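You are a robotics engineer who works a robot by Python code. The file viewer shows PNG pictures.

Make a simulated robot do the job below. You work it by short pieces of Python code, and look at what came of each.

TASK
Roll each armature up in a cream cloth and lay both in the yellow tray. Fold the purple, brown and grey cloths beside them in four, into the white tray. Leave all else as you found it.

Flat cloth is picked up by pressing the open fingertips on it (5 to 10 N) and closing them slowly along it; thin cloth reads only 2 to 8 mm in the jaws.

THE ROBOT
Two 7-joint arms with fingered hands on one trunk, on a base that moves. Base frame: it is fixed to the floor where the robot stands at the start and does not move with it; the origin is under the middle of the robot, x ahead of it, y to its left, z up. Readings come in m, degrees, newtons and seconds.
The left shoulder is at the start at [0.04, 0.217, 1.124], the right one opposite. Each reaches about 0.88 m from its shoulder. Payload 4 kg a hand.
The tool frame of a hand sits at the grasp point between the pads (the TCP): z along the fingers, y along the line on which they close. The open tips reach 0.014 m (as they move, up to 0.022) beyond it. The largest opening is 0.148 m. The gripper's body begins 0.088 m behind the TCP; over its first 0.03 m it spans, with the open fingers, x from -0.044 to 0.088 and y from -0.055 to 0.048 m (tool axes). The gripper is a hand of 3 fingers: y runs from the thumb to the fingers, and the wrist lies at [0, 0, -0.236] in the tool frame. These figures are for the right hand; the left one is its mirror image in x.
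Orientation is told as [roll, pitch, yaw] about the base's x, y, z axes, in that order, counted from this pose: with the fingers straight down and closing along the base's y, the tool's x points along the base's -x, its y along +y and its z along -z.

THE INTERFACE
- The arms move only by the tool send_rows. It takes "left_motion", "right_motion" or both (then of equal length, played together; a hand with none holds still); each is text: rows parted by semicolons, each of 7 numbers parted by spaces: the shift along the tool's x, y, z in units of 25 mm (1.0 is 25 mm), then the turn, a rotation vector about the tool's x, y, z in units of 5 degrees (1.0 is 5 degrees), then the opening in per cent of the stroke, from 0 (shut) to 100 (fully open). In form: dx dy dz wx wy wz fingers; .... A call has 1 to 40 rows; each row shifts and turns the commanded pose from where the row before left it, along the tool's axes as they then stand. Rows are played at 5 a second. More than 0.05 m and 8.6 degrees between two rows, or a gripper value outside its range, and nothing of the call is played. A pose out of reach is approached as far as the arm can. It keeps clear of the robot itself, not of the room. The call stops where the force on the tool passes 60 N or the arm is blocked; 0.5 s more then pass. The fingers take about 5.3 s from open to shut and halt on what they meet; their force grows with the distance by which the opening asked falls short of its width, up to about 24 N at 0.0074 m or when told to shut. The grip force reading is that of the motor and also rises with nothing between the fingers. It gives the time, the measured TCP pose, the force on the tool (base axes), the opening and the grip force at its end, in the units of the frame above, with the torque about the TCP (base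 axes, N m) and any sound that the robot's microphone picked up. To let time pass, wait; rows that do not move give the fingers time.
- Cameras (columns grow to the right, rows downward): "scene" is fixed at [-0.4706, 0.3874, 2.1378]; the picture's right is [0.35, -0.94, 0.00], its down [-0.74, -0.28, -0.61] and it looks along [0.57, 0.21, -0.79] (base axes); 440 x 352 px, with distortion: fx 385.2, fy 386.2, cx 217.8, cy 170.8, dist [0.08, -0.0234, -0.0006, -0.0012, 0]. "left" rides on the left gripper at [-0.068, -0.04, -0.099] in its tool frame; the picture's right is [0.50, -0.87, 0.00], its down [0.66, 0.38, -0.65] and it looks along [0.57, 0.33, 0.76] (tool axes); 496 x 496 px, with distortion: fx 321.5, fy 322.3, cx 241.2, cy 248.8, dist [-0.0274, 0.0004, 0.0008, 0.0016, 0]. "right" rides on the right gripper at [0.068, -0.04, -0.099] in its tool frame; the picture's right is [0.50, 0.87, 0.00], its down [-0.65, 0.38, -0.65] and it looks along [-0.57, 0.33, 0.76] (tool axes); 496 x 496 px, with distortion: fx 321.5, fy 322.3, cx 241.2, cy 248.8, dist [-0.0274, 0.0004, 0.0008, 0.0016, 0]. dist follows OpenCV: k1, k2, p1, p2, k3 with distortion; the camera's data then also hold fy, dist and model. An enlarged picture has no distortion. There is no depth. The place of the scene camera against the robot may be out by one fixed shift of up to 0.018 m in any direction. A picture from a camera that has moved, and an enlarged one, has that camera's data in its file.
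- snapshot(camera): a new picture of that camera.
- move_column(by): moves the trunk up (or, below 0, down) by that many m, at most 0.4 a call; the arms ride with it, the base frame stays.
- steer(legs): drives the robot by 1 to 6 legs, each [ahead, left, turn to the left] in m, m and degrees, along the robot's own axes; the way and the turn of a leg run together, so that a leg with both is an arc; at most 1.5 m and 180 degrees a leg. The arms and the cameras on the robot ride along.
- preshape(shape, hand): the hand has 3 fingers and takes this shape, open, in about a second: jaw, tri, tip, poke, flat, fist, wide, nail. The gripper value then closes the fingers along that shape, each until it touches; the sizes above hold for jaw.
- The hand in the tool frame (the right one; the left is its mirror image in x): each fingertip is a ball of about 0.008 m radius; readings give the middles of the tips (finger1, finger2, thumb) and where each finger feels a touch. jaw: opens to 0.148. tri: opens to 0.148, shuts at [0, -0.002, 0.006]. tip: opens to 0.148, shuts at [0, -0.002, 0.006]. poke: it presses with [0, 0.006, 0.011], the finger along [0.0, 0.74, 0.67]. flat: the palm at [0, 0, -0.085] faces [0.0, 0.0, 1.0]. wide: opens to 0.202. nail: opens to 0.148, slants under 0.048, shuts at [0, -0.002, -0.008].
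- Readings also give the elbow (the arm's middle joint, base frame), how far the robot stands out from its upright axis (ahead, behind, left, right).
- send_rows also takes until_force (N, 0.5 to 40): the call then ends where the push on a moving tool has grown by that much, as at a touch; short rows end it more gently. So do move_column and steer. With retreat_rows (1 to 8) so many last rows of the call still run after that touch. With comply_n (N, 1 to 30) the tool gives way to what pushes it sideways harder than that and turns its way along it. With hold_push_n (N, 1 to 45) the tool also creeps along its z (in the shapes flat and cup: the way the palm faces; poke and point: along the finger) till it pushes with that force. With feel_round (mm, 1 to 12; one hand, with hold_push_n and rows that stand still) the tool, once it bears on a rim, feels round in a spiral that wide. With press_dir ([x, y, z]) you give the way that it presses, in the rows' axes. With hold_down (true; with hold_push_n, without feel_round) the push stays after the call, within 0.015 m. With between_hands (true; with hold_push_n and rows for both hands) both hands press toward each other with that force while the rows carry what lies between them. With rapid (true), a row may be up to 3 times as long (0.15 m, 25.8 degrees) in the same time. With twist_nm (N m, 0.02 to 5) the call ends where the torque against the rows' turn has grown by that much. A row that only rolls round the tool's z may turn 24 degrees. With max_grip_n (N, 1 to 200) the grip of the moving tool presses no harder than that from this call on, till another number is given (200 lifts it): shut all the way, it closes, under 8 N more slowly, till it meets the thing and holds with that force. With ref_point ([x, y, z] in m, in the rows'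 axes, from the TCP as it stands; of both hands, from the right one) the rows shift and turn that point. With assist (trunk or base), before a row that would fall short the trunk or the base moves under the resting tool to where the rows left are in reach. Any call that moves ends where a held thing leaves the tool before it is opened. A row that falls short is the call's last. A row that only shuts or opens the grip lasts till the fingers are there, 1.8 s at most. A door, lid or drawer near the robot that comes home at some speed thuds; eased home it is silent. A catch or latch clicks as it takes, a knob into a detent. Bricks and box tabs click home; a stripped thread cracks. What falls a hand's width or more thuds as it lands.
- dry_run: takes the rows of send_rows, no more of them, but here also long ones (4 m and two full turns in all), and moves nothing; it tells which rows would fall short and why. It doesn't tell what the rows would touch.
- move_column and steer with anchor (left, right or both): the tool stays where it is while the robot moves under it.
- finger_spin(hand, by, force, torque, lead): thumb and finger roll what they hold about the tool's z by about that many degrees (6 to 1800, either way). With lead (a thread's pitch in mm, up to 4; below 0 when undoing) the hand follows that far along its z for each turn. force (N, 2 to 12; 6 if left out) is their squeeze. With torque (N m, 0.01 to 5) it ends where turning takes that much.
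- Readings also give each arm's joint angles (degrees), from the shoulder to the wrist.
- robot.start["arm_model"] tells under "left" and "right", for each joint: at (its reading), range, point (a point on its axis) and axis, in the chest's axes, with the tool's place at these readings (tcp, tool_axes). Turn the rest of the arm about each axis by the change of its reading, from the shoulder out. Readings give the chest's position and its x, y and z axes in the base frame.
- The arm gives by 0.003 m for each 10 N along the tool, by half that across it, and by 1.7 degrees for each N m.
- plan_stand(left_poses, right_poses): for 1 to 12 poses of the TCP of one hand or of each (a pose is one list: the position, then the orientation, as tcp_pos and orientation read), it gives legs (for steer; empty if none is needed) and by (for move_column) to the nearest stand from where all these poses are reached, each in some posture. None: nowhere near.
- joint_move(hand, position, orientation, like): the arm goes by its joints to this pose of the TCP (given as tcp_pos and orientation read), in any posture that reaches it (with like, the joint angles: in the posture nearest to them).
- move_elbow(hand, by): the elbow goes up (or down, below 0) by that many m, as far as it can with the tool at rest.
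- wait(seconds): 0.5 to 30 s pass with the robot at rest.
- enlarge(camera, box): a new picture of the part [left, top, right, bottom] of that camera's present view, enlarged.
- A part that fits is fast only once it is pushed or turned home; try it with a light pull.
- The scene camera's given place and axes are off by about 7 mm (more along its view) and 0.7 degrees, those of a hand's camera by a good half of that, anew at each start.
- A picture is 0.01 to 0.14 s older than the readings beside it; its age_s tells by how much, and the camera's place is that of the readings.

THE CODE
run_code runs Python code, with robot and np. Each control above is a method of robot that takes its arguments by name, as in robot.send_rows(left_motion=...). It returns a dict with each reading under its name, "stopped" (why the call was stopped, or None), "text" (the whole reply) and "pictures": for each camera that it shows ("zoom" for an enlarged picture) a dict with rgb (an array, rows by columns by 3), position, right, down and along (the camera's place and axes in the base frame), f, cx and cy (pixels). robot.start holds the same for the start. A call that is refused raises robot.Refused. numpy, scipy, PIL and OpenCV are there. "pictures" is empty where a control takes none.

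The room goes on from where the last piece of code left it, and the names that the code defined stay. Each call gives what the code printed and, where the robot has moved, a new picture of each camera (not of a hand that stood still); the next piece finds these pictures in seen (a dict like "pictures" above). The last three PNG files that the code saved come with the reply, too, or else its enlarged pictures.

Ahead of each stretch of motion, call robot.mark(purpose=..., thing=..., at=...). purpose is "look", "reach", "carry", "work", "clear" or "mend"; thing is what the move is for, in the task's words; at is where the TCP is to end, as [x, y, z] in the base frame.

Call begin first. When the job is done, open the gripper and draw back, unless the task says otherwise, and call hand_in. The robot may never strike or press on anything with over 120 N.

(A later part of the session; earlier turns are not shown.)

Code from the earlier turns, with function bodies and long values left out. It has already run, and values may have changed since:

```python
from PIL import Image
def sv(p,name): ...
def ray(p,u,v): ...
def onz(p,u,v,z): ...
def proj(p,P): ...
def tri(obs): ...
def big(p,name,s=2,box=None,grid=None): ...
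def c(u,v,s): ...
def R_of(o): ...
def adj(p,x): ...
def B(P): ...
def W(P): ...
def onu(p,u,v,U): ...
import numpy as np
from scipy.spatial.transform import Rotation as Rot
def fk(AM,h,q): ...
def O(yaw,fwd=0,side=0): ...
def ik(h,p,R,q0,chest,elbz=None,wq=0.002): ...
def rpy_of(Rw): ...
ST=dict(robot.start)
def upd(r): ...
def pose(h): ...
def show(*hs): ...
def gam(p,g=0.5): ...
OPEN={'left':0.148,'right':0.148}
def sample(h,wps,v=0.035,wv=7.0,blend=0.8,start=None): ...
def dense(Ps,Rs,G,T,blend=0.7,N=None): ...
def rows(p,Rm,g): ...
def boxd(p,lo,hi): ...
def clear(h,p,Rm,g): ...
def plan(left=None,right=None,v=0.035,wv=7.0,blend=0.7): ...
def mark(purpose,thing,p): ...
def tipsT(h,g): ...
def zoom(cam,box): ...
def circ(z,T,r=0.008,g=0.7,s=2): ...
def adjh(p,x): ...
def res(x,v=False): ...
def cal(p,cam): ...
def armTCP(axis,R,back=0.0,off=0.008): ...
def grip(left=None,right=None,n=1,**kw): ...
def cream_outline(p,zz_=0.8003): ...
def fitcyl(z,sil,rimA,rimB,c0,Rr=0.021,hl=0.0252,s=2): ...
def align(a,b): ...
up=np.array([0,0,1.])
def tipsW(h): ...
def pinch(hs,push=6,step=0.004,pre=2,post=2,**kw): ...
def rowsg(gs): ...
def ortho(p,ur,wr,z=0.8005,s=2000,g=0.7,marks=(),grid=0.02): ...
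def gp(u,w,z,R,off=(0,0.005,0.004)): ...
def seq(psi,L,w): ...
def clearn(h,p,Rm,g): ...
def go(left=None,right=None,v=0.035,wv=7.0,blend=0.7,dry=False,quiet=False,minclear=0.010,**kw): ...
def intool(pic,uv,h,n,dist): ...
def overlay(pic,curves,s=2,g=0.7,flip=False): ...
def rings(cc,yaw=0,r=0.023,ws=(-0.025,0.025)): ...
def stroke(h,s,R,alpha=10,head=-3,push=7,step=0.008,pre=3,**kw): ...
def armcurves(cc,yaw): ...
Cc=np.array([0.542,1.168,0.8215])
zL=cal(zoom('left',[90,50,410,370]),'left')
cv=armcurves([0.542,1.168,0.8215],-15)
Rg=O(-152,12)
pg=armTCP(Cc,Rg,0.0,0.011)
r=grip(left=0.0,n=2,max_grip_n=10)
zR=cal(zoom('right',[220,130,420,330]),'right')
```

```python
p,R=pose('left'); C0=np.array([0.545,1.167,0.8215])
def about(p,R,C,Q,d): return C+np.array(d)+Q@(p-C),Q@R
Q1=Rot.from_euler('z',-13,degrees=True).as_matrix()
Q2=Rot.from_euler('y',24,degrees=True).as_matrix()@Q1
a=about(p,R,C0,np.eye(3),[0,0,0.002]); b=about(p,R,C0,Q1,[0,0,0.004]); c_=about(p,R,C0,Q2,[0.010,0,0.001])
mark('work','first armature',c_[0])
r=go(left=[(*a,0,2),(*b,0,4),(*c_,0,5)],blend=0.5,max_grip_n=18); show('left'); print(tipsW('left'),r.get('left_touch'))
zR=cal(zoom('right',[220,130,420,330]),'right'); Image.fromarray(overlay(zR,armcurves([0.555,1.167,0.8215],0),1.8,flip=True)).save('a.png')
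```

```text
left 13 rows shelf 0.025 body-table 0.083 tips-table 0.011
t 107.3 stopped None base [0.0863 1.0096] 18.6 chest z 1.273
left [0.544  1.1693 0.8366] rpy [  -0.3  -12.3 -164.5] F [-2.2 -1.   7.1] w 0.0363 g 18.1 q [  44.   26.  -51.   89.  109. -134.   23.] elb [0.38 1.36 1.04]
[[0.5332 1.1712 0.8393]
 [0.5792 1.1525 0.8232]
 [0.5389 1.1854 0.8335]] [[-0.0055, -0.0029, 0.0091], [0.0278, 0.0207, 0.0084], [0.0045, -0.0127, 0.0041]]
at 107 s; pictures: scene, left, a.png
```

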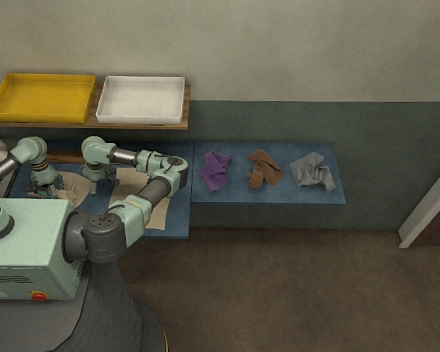

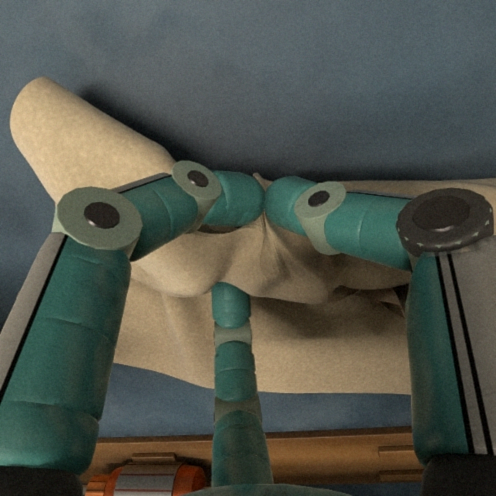

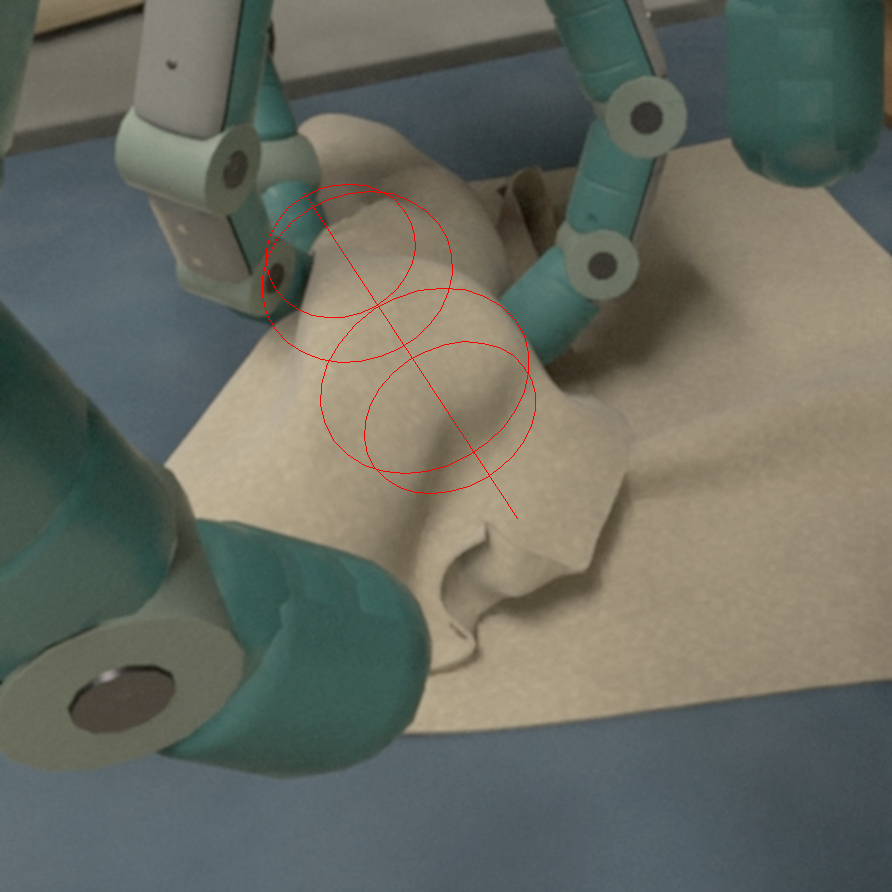

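```python
p,R=pose('left'); OPEN['left']=0.036
Rv=O(-150,10); pv=np.array([0.525,1.168,0.90])
mark('clear','first armature',pv)
r=go(left=[(p,R,0.06,4),(p+up*0.002,R,0.075,3),(p+[0,0,0.035],O(-160,-3),0.075,3),(pv,Rv,0.075,3)],blend=0.4,max_grip_n=200); show('left')
zL=cal(zoom('left',[60,20,440,400]),'left'); Image.fromarray(overlay(zL,[],2,g=0.8,flip=True)).save('a.png')
zR=cal(zoom('right',[140,110,420,390]),'right'); Image.fromarray(overlay(zR,[],1.8,flip=True)).save('b.png')
zS=cal(zoom('scene',[15,155,105,215]),'scene'); Image.fromarray(overlay(zS,[],2,g=0.8)).save('c.png')
```

```text
left 15 rows shelf 0.020 body-table 0.094 tips-table 0.016
t 113.2 stopped None base [0.0863 1.0096] 18.6 chest z 1.2734
left [0.524  1.1692 0.8955] rpy [   4.6    8.3 -149.7] F [ 0.8 -0.1  0.4] w 0.0745 g 0.1 q [  43.   34.  -56.  119.   97. -134.   55.] elb [0.36 1.41 1.06]
at 113 s; pictures: scene, left, a.png, b.png, c.png
```

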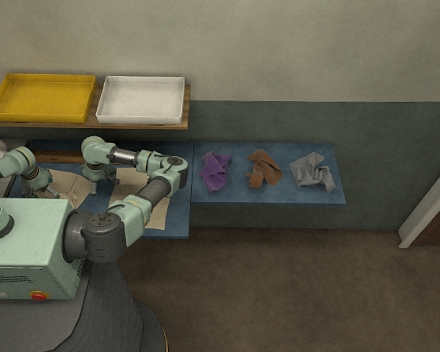

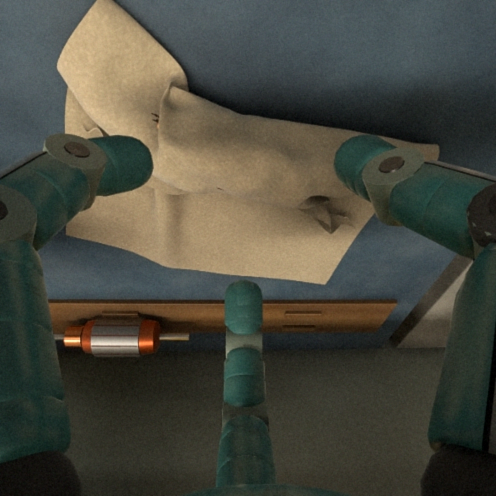

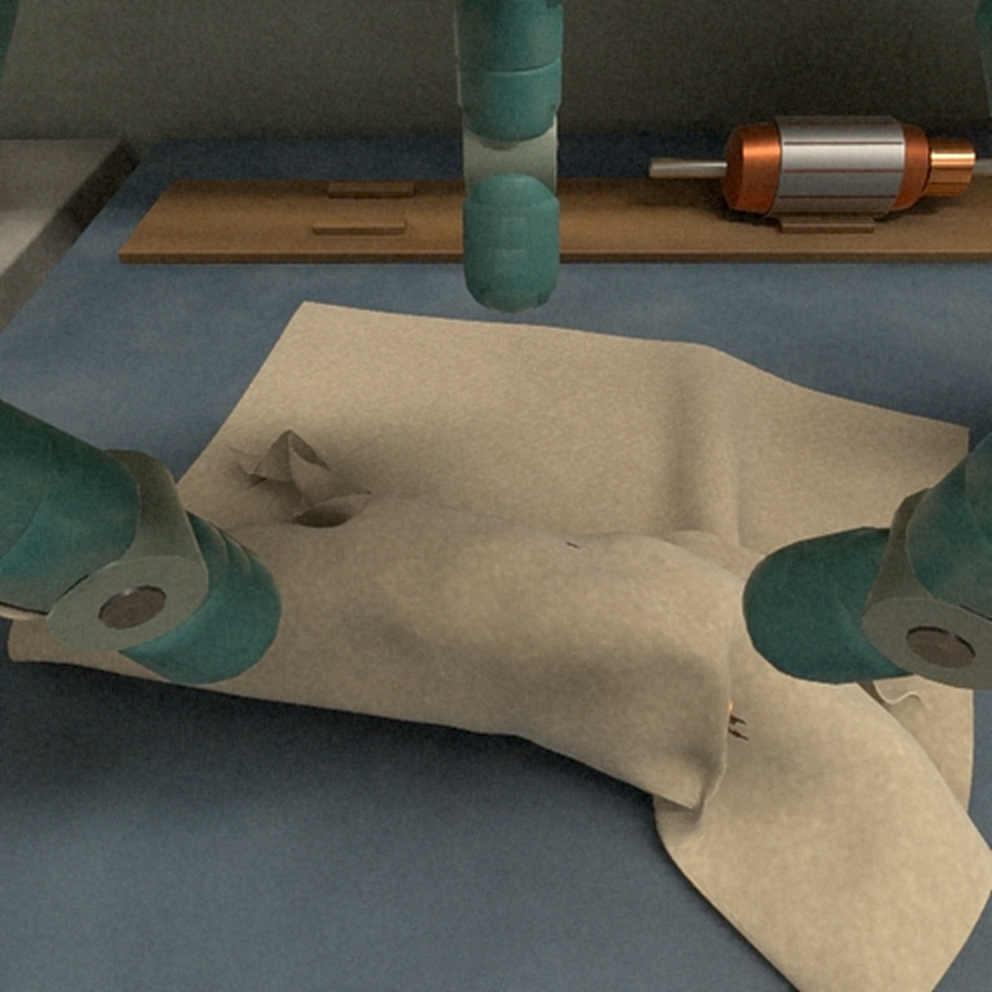

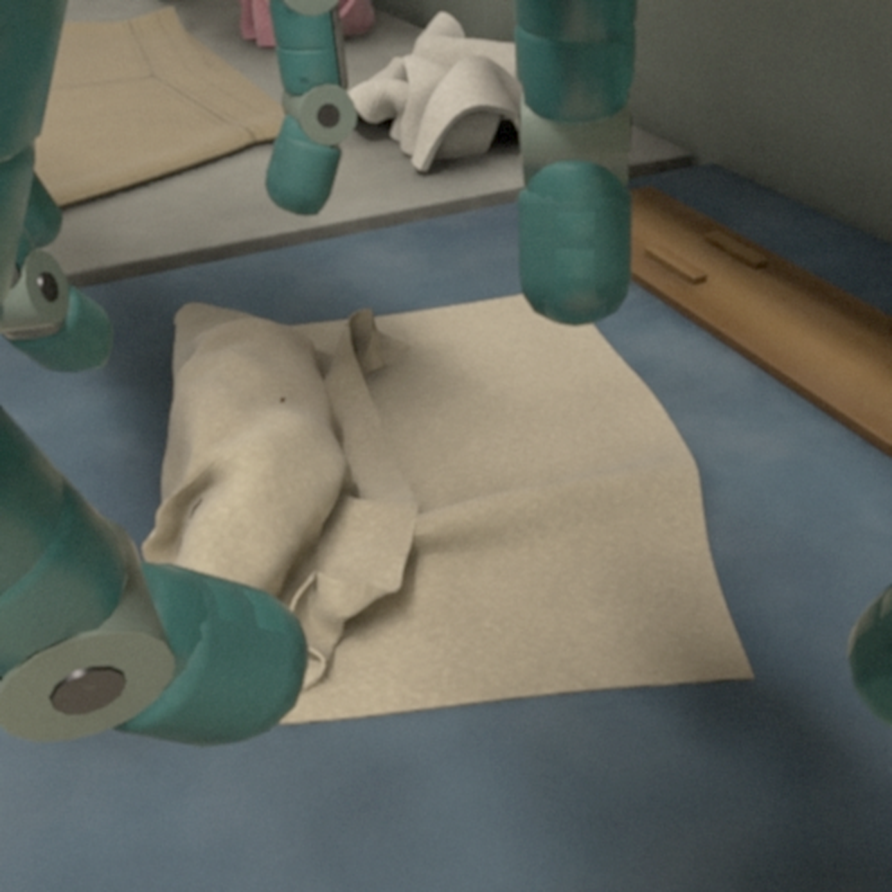

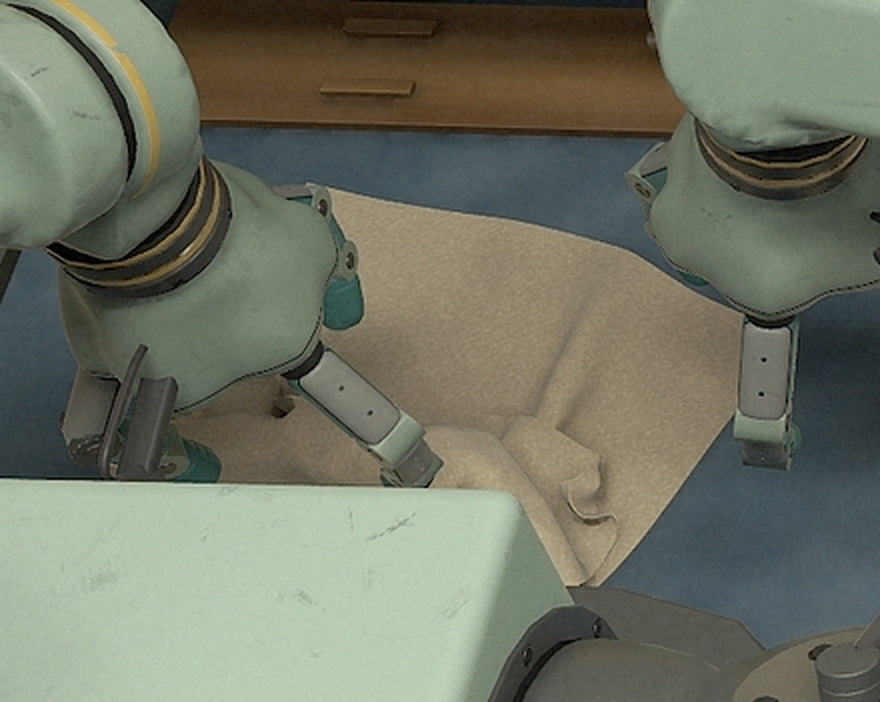

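```python
Lc=cal(seen['left'],'left')
a=ortho(Lc,(0.42,0.76),(1.0,1.34),s=2600,z=0.801); Image.fromarray(a).save('a.png')
def uf(u,v,s,N=496): return c(N*s-1-u,N*s-1-v,s)
P_,e=tri([(zL,*uf(573,544,2)),(zR,*uf(283,399,1.8))]); print('dot',B(P_),e)
P_,e=tri([(zL,*uf(290,431,2)),(zR,*uf(366,310,1.8))]); print('Lcorner',B(P_),e)
for z_ in (0.82,0.83): print('copper',B(onz(zL,*uf(733,715,2),z_)))
cv=armcurves([0.555,1.165,0.8215],22)
Image.fromarray(overlay(zL,cv,1.8,g=0.8,flip=True)).save('b.png');Image.fromarray(overlay(zR,cv,1.8,flip=True)).save('c.png')
```

```text
dot [0.5549 1.1561 0.8369] [np.float64(0.0002936688365116449), np.float64(0.0002936688365115297)]
Lcorner [0.6089 1.2322 0.821 ] [np.float64(0.00022110821338656544), np.float64(0.0002211082133865464)]
copper [0.5238 1.1247 0.82  ]
copper [0.5183 1.1274 0.83  ]
at 113 s; pictures: a.png, b.png, c.png
```

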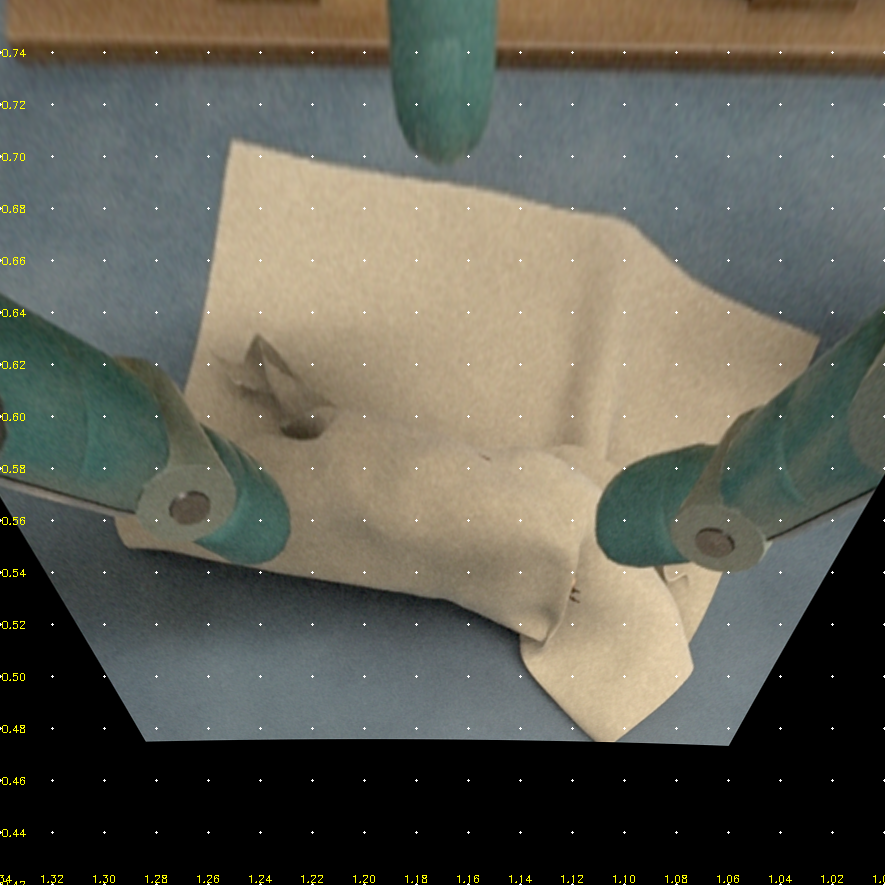

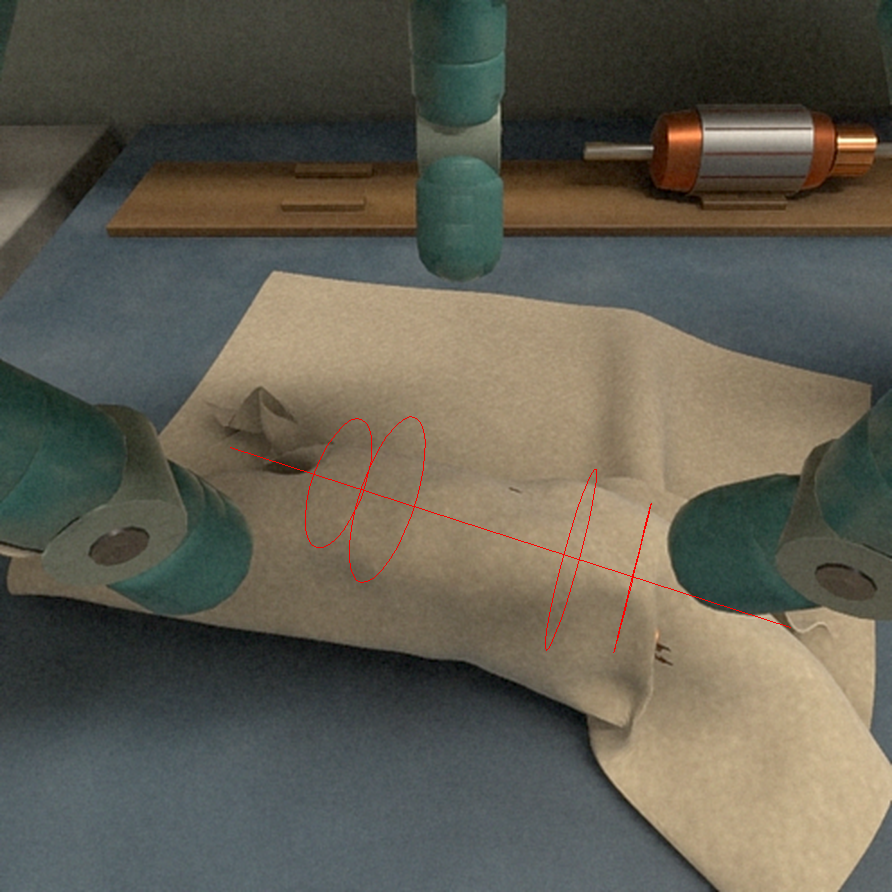

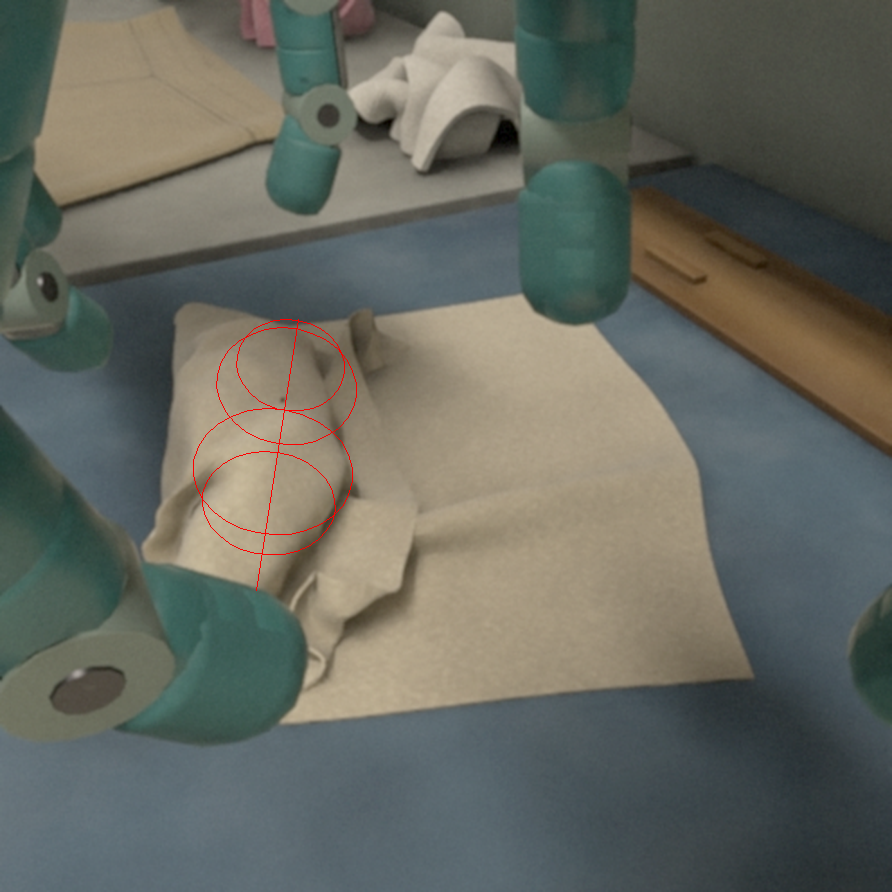

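```python
def Rz(a): return Rot.from_euler('z',a,degrees=True).as_matrix()
PAIR={'left':np.array([-0.0108,-0.0062,0.006]),'right':np.array([0.0108,-0.0062,0.006])}
PSI={'left':-150,'right':-30}
def hdv(head): return np.array([np.cos(np.radians(head)),np.sin(np.radians(head)),0])
def pairW(h): t=tipsW(h); return (t[0]+t[2])/2
HEAD=-11; Rs_=Rz(HEAD)@O(-150,45); Cc=np.array([0.543,1.162,0.8205])
ps=Cc-hdv(HEAD)*0.031*np.sin(np.radians(48))+up*0.031*np.cos(np.radians(48))-Rs_@PAIR['left']
mark('reach','first armature',ps)
r=go(left=[(ps+up*0.012,Rs_,0.034,8)]); 
r=go(left=[(ps-up*0.008,Rs_,0.034,5)],blend=0,until_force=4); show('left'); print(tipsW('left'),r.get('left_touch'))
zR=cal(zoom('right',[220,130,420,330]),'right'); Image.fromarray(overlay(zR,armcurves(Cc,11),1.8,flip=True)).save('a.png')
```

```text
left 11 rows shelf 0.103 body-table 0.064 tips-table 0.046
left 5 rows shelf 0.210 body-table 0.044 tips-table 0.026
STOPPED stopped in row 5 (left hand): the force on the tool changed by as much as was asked; the commanded pose now lies on the row's line, as far along as the tool got
t 117.5 stopped stopped in row 5 (left hand): the force on the tool changed by as much as was asked; the commanded pose now lies on the row's line, as far along as the tool got base [0.0863 1.0096] 18.6 chest z 1.2736
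left [0.5248 1.1652 0.8569] rpy [  26.8   37.8 -151.5] F [1.5 2.  3.5] w 0.0346 g 0.1 q [ 16.  41. -56. 129.  25. -88.  24.] elb [0.23 1.44 1.  ]
[[0.5166 1.1459 0.8457]
 [0.5458 1.1614 0.8697]
 [0.5247 1.1868 0.8441]] [[-0.0215, 0.0084, 0.0152], None, None]
at 117 s; pictures: scene, left, a.png
```

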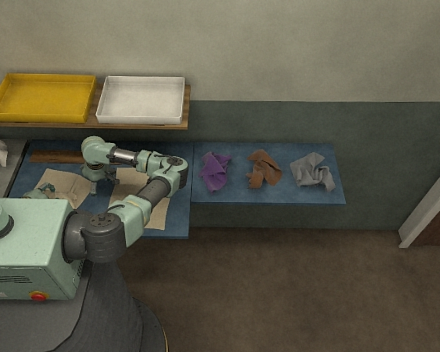

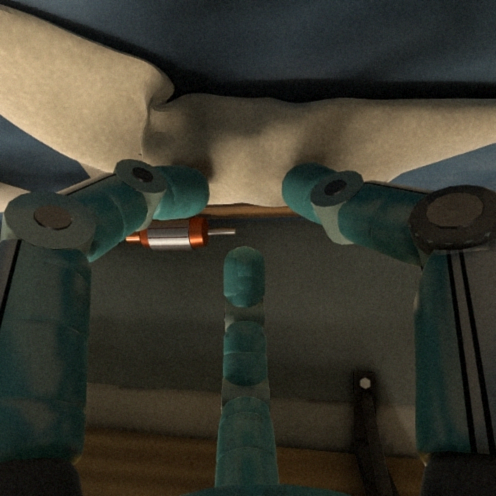

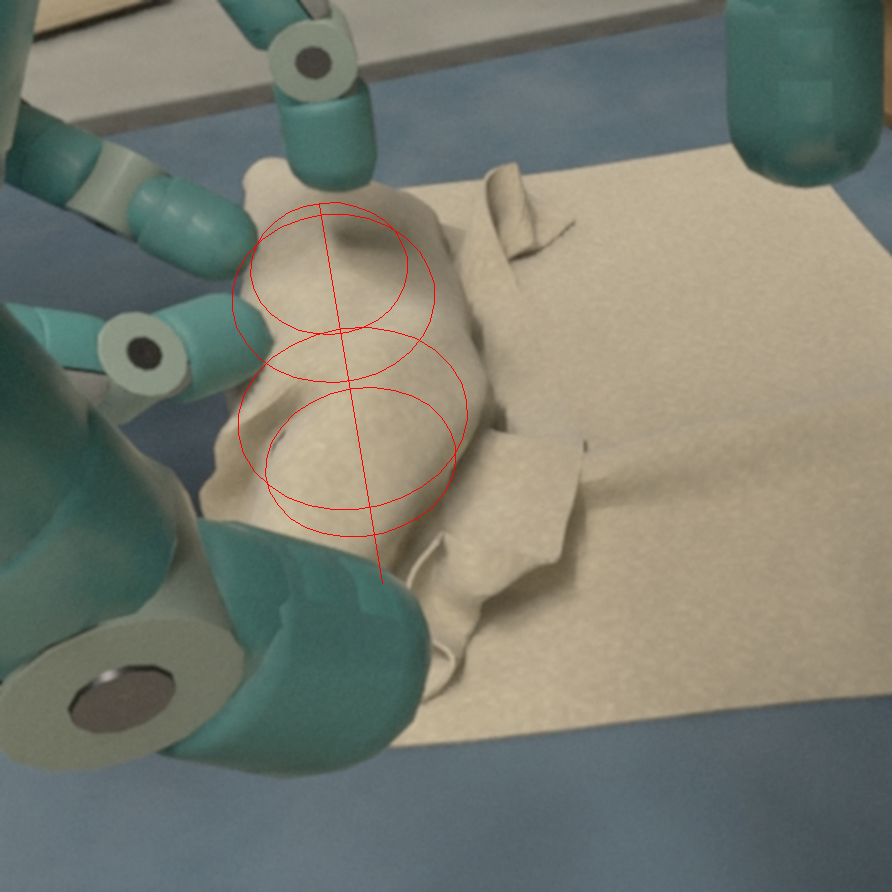

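```python
def cyc(h,phi0,phi1,head,rr=0.031,push=8,step=0.007,pre=2,thing='first armature'):
    p,R=pose(h); ph=np.radians(np.linspace(phi0,phi1,7)); hd=hdv(head)
    pts_=[p+hd*rr*((f-ph[0])+np.sin(f)-np.sin(ph[0]))+up*rr*(np.cos(f)-np.cos(ph[0])) for f in ph]
    mark('work',thing,pts_[-1])
    r=go(**{h:[(p,R,None,pre)]+[(q,R,None) for q in pts_[1:]]},v=step,blend=0.4,hold_push_n=push,press_dir=(R.T@-up).round(4).tolist())
    return r
def touchW(h,r):
    p,R=pose(h); out=[]
    for t,c_ in zip(r.get(h+'_touch') or [None]*3,ST[h+'_fingertips']):
        out.append(None if t is None else ((p+R@np.array(t)).round(4).tolist(),(R@(np.array(t)-np.array(c_))).round(4).tolist()))
    return out
r=cyc('left',-36,25,-13); show('left'); print(tipsW('left'),touchW('left',r))
zR=cal(zoom('right',[180,130,400,350]),'right'); Image.fromarray(overlay(zR,armcurves(Cc+hdv(-13)*0.031,13),1.8,flip=True)).save('a.png')
```

```text
left 13 rows shelf 0.174 body-table 0.054 tips-table 0.036
t 120.7 stopped None base [0.0863 1.0095] 18.6 chest z 1.2736
left [0.588  1.1492 0.8637] rpy [  26.8   37.9 -151.7] F [ 2.3 -1.6  8.1] w 0.0338 g 0.1 q [ 25.  36. -55. 120.  31. -86.  19.] elb [0.28 1.42 1.  ]
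[[0.5773 1.1287 0.8468]
 [0.609  1.1454 0.8765]
 [0.5872 1.1719 0.8508]] [([0.5741, 1.1295, 0.84], [-0.0032, 0.0008, -0.0068]), None, None]
at 121 s; pictures: scene, left, a.png
```

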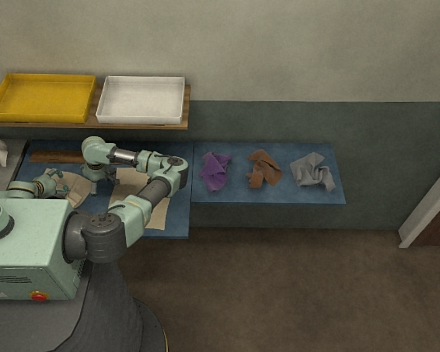

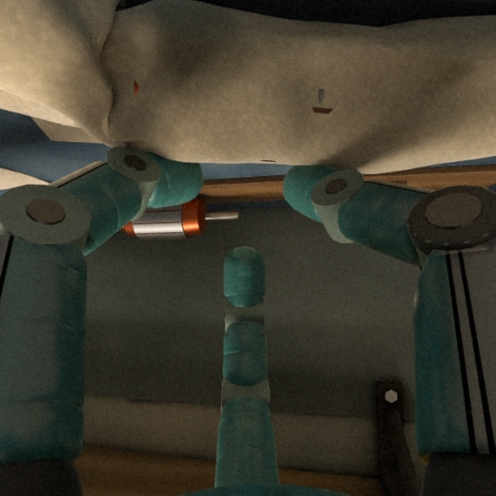

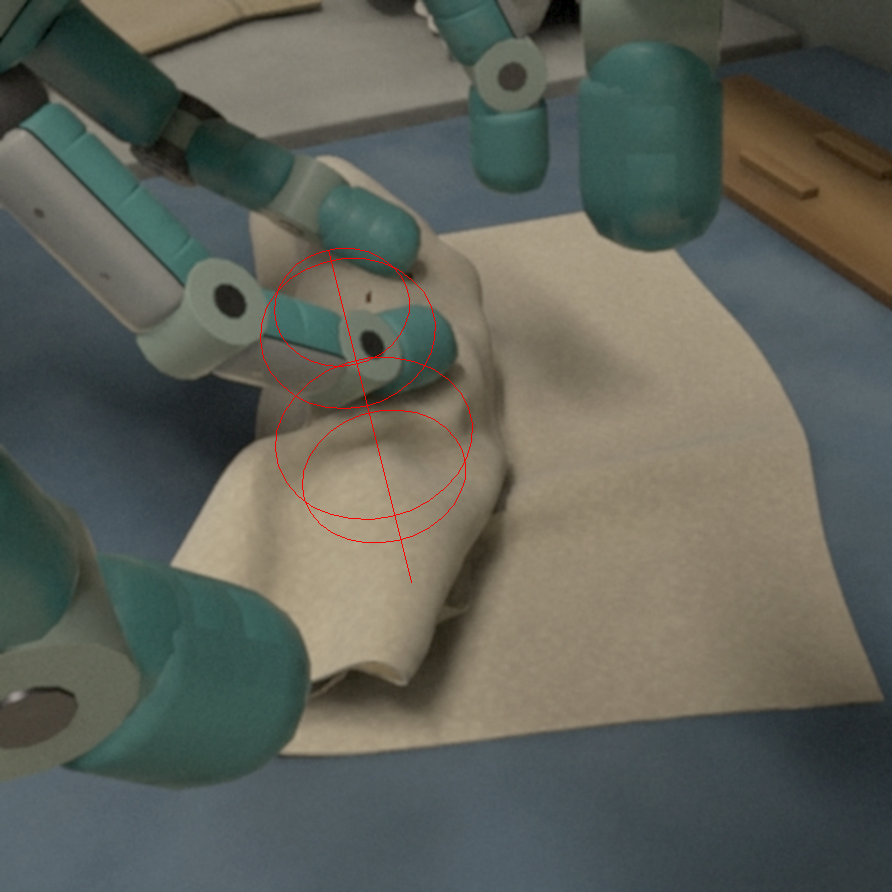

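```python
p,R=pose('left')
Cc=np.array([0.571,1.156,0.8205]); HEAD=-14; Rs_=Rz(HEAD)@O(-150,45)
ps=Cc-hdv(HEAD)*0.031*np.sin(np.radians(52))+up*0.031*np.cos(np.radians(52))-Rs_@PAIR['left']
mark('reach','first armature',ps)
r=go(left=[(p+up*0.012,R,None,1.5),(ps+up*0.021+hdv(HEAD)*0.008,Rs_,None,2),(ps+up*0.012,Rs_,None,1)],blend=0.5); show('left')
Lc=cal(seen['left'],'left')
zR=cal(zoom('right',[180,130,400,350]),'right'); Image.fromarray(overlay(zR,armcurves(Cc,-HEAD),1.8,flip=True)).save('a.png')
Image.fromarray(overlay(Lc,armcurves(Cc,-HEAD),1.8,flip=True)).save('b.png')
```

```text
left 6 rows shelf 0.164 body-table 0.061 tips-table 0.043
t 122.7 stopped None base [0.0863 1.0096] 18.6 chest z 1.2736
left [0.5522 1.1635 0.8636] rpy [  26.3   38.1 -154.7] F [3.9 2.4 5.8] w 0.0336 g 0.0 q [ 21.  41. -55. 126.  29. -85.  18.] elb [0.25 1.44 1.01]
at 123 s; pictures: scene, left, a.png, b.png
```

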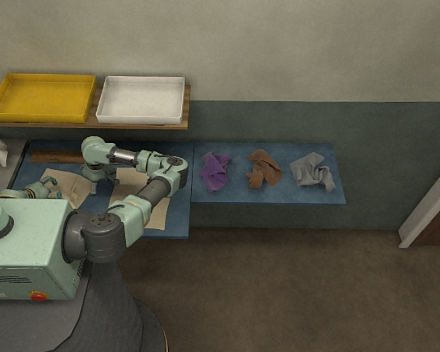

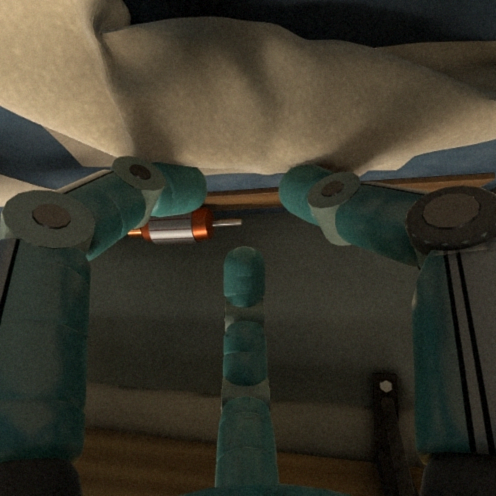

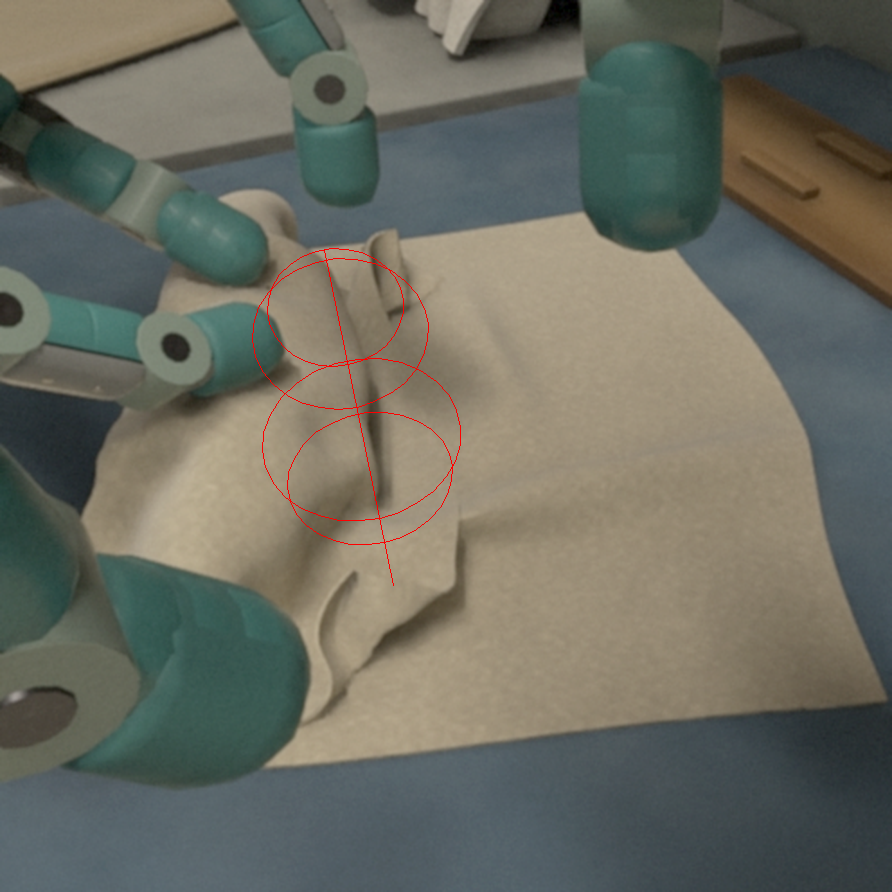

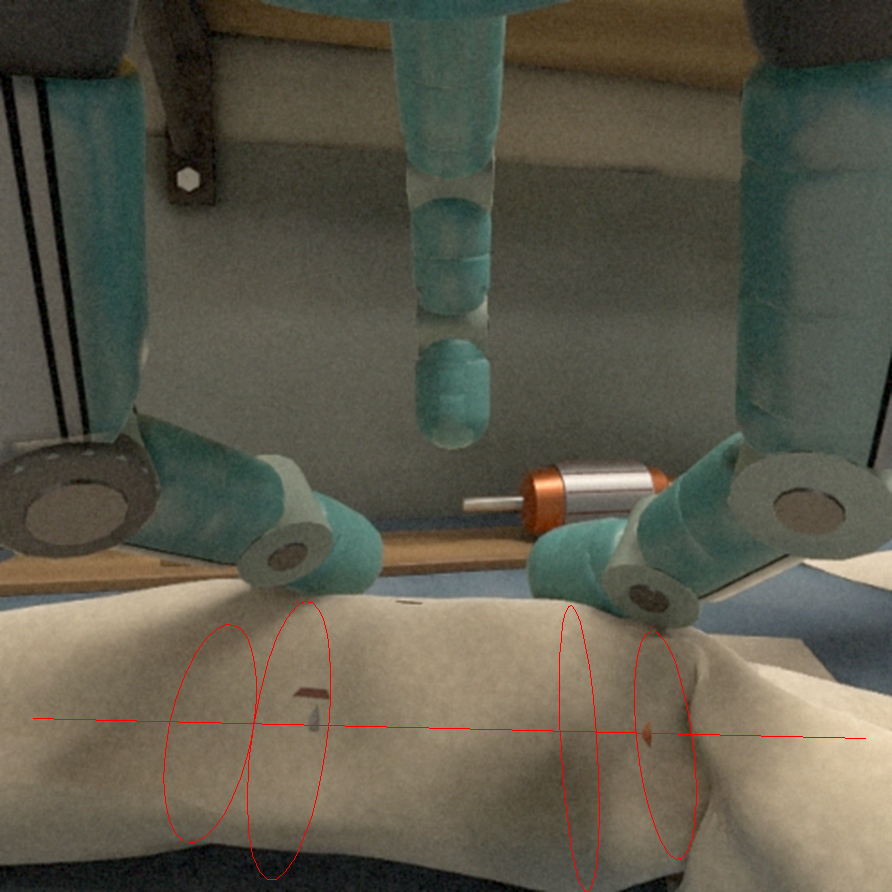

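```python
print(touchW('left',r))
p,R=pose('left')
Rs_=Rz(-14)@O(-150,12); pv=np.array([0.497,1.172,0.885])
mark('mend','first armature',pv)
r=go(left=[(p+up*0.022,R,None,2),(pv,Rs_,None)],blend=0.5); show('left')
Lc=cal(r['pictures']['left'],'left') if r['pictures'] else cal(robot.snapshot(camera='left')['pictures']['left'],'left')
Cc=np.array([0.535,1.165,0.8205])
zR=cal(zoom('right',[200,110,440,350]),'right'); Image.fromarray(overlay(zR,armcurves(Cc,14),1.8,flip=True)).save('a.png')
Image.fromarray(overlay(Lc,armcurves(Cc,14),2,flip=True)).save('b.png')
Image.fromarray(ortho(Lc,(0.42,0.76),(1.0,1.34),s=2600,z=0.801)).save('c.png')
```

```text
[None, None, ([0.5553, 1.1837, 0.8407], [0.0022, -0.001, -0.0107])]
left 9 rows shelf 0.139 body-table 0.061 tips-table 0.043
t 125.0 stopped None base [0.0863 1.0096] 18.6 chest z 1.2736
left [0.4962 1.1713 0.8832] rpy [   6.3   10.  -163.5] F [1.2 0.3 0.4] w 0.0329 g 0.2 q [  39.   39.  -58.  126.   89. -124.   38.] elb [0.33 1.43 1.05]
at 125 s; pictures: scene, left, a.png, b.png, c.png
```

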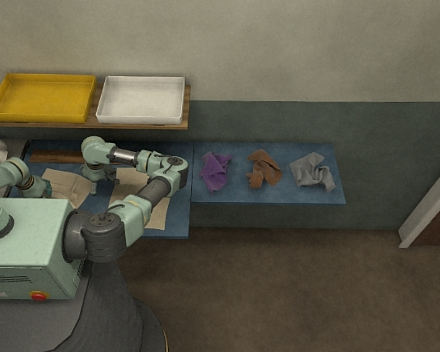

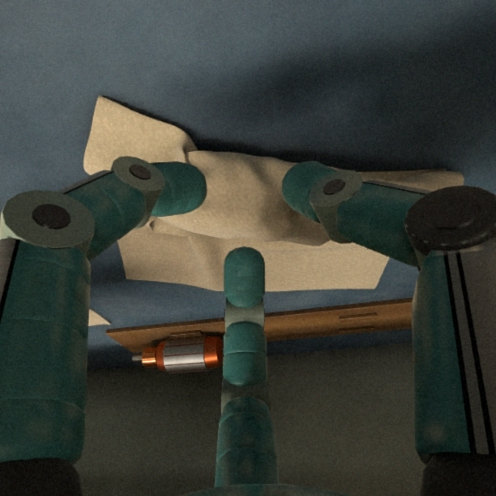

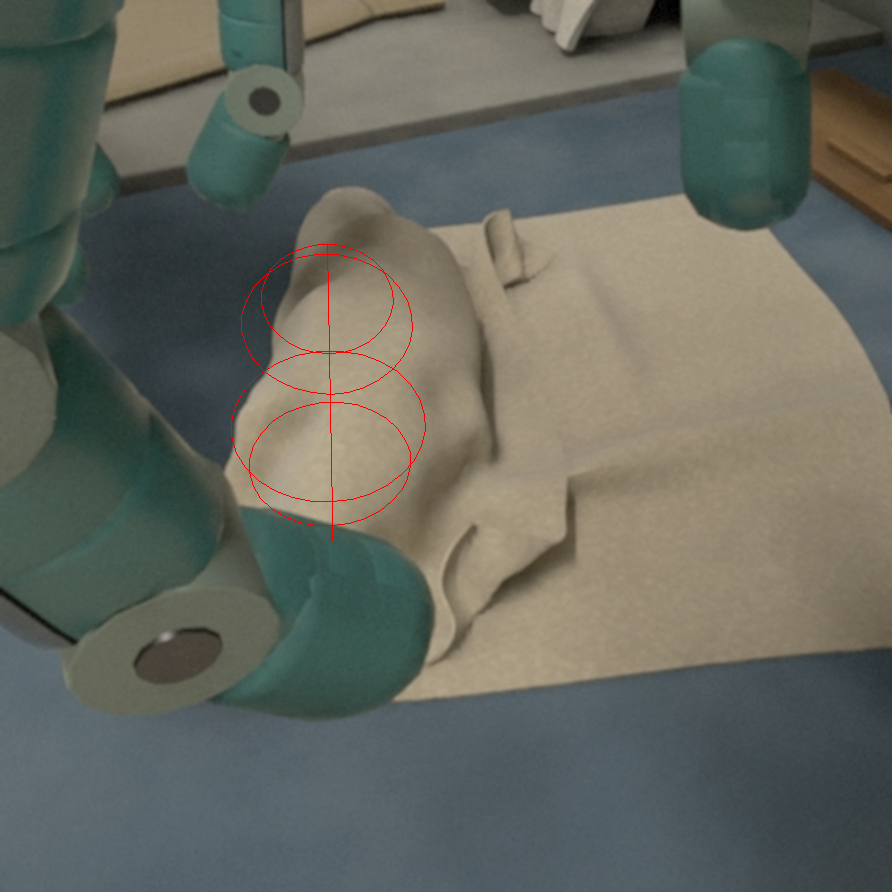

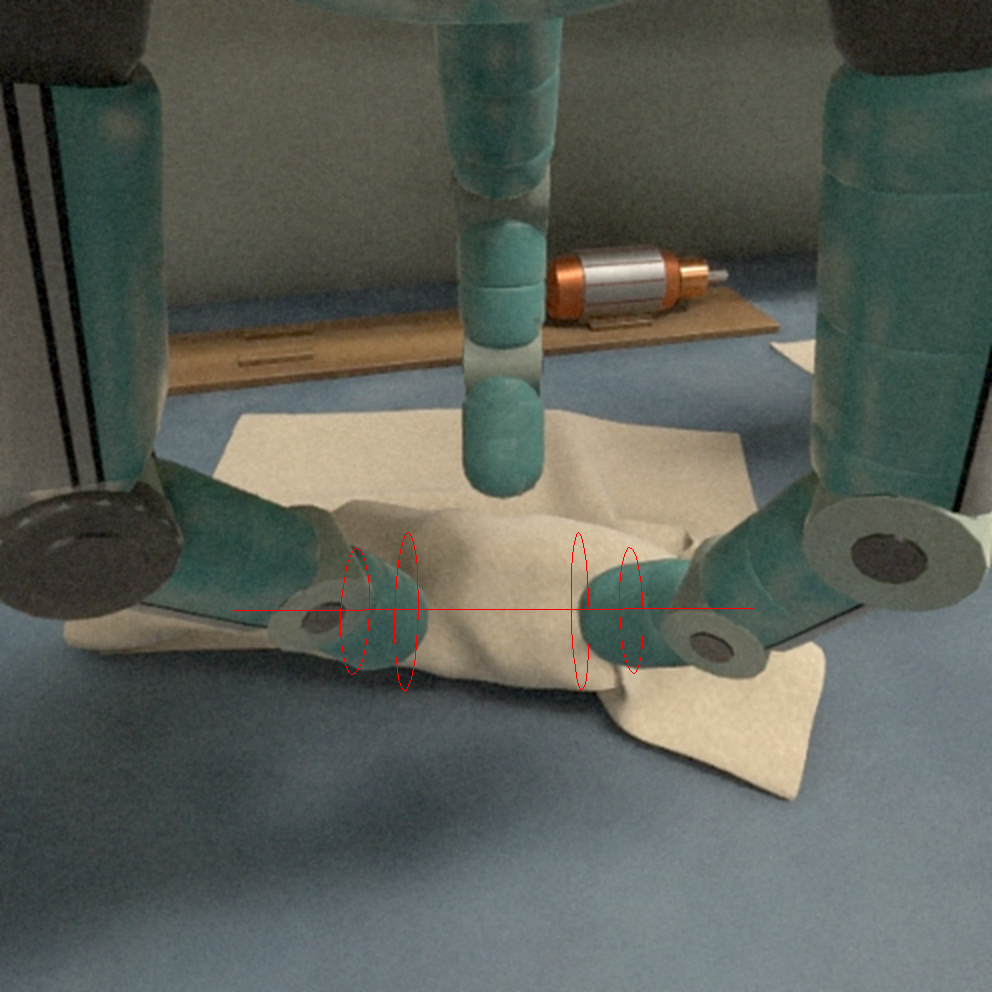

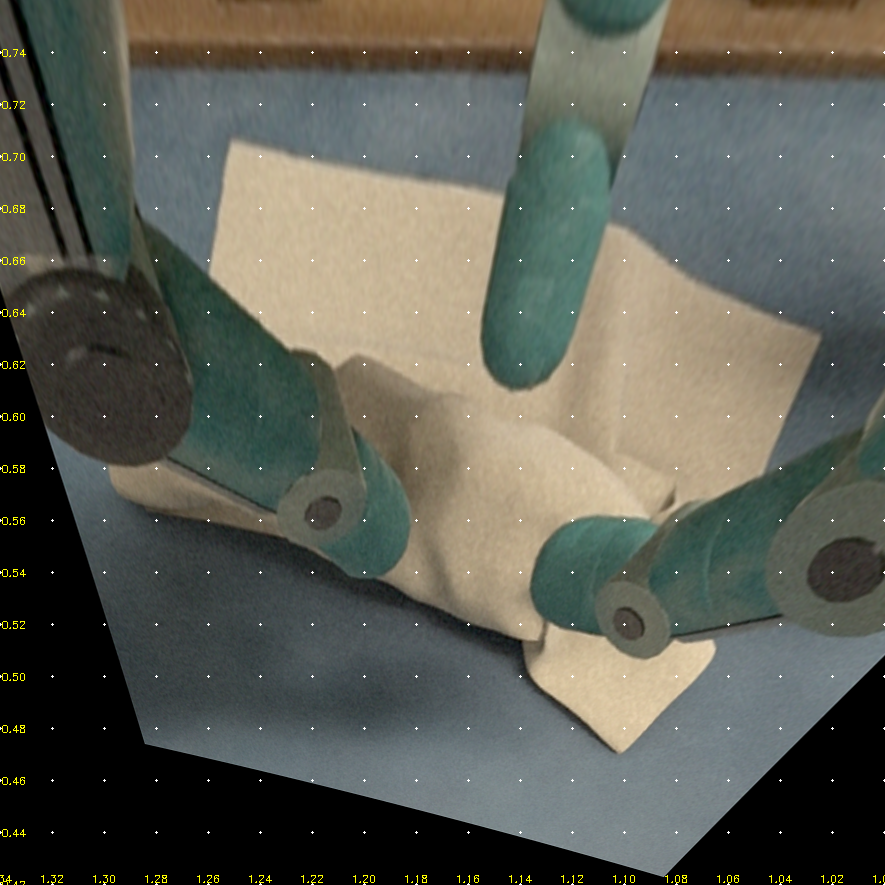

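```python
Cc=np.array([0.544,1.158,0.8205])
zL=cal(zoom('left',[130,90,370,330]),'left')
Image.fromarray(overlay(zR,armcurves(Cc,21),1.8,flip=True)).save('a.png')
Image.fromarray(overlay(zL,armcurves(Cc,21),1.8,flip=True)).save('b.png')
zS=cal(zoom('scene',[30,170,100,210]),'scene'); Image.fromarray(overlay(zS,armcurves(Cc,21),2,g=0.8)).save('c.png')
```

```text
at 125 s; pictures: a.png, b.png, c.png
```

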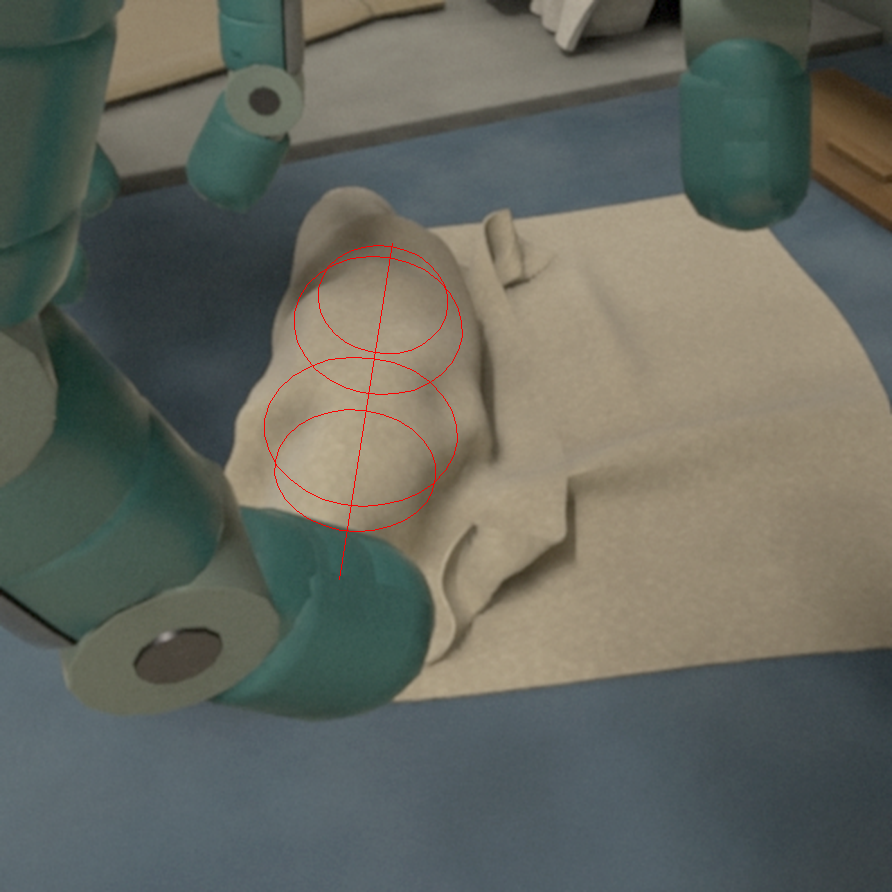

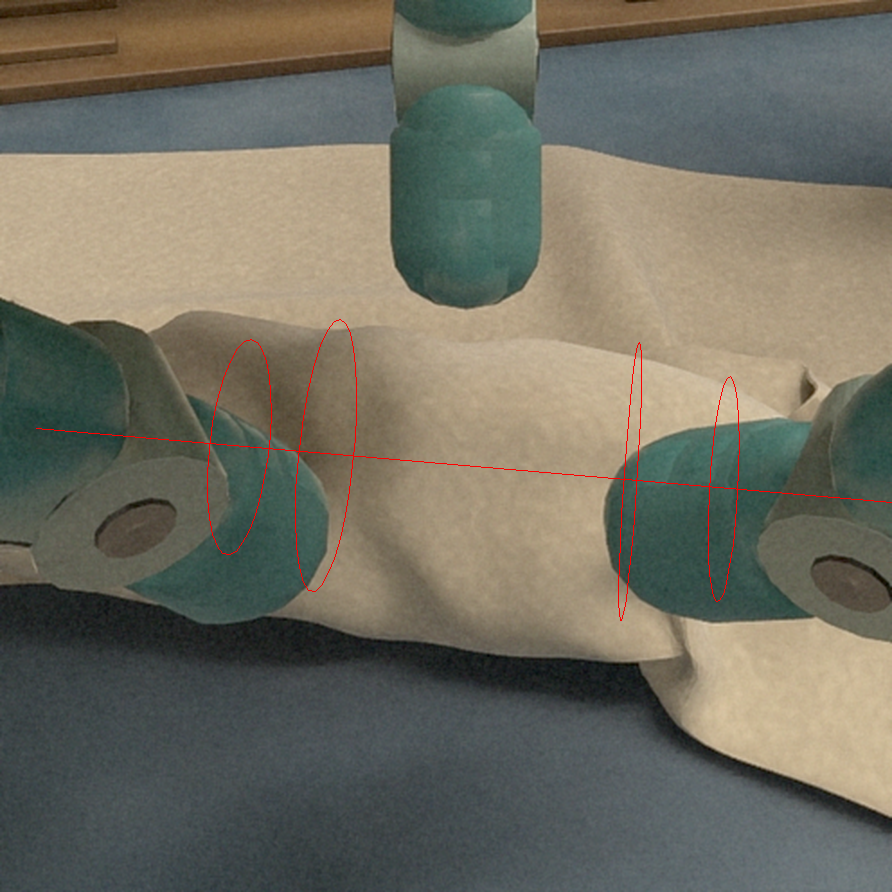

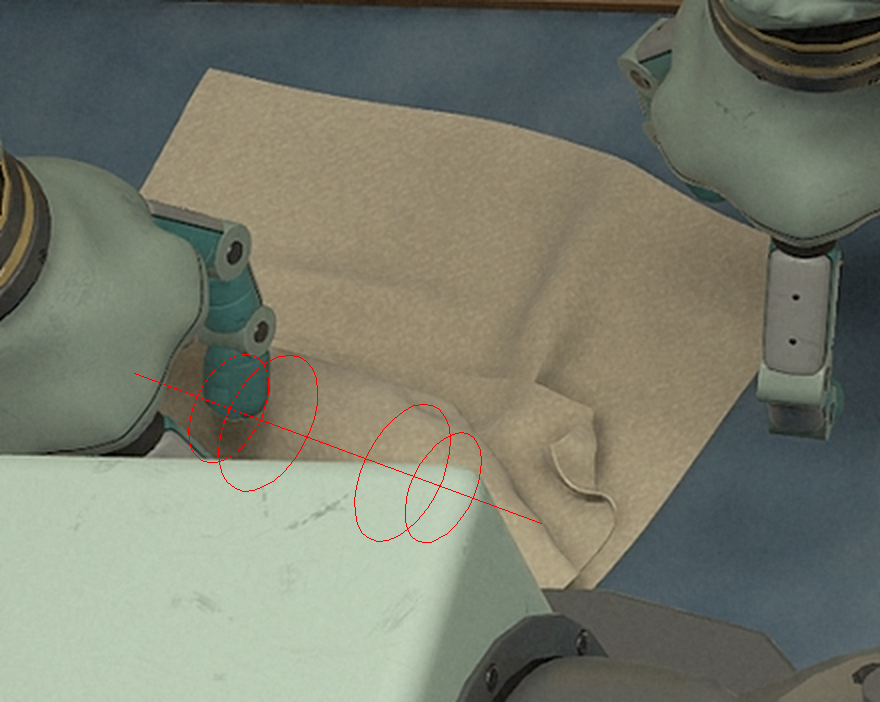

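```python
LONE={'left':np.array([0.0215,0.0124,0.006]),'right':np.array([-0.0215,0.0124,0.006])}
Cc=np.array([0.5425,1.155,0.8205]); HEAD=-19; Rs_=Rz(HEAD)@O(-150,12)
ps=Cc-hdv(HEAD)*0.031*np.sin(np.radians(48))+up*0.031*np.cos(np.radians(48))-Rs_@LONE['left']
mark('reach','first armature',ps)
r=go(left=[(ps+up*0.012,Rs_,None,3),(ps-up*0.008,Rs_,None,5)],blend=0,until_force=4); show('left'); print(tipsW('left'),touchW('left',r))
```

```text
left 8 rows shelf 0.138 body-table 0.092 tips-table 0.018
t 127.8 stopped None base [0.0863 1.0096] 18.6 chest z 1.2736
left [0.4968 1.1704 0.8343] rpy [   6.    10.3 -168.4] F [-0.4  1.3  2.6] w 0.0325 g 0.1 q [  33.   38.  -57.  120.   78. -115.   23.] elb [0.31 1.43 1.03]
[[0.4787 1.1534 0.8257]
 [0.5204 1.1625 0.8333]
 [0.4932 1.1941 0.8256]] [None, ([0.5275, 1.1589, 0.8308], [0.0071, -0.0035, -0.0025]), None]
at 128 s; pictures: scene, left
```

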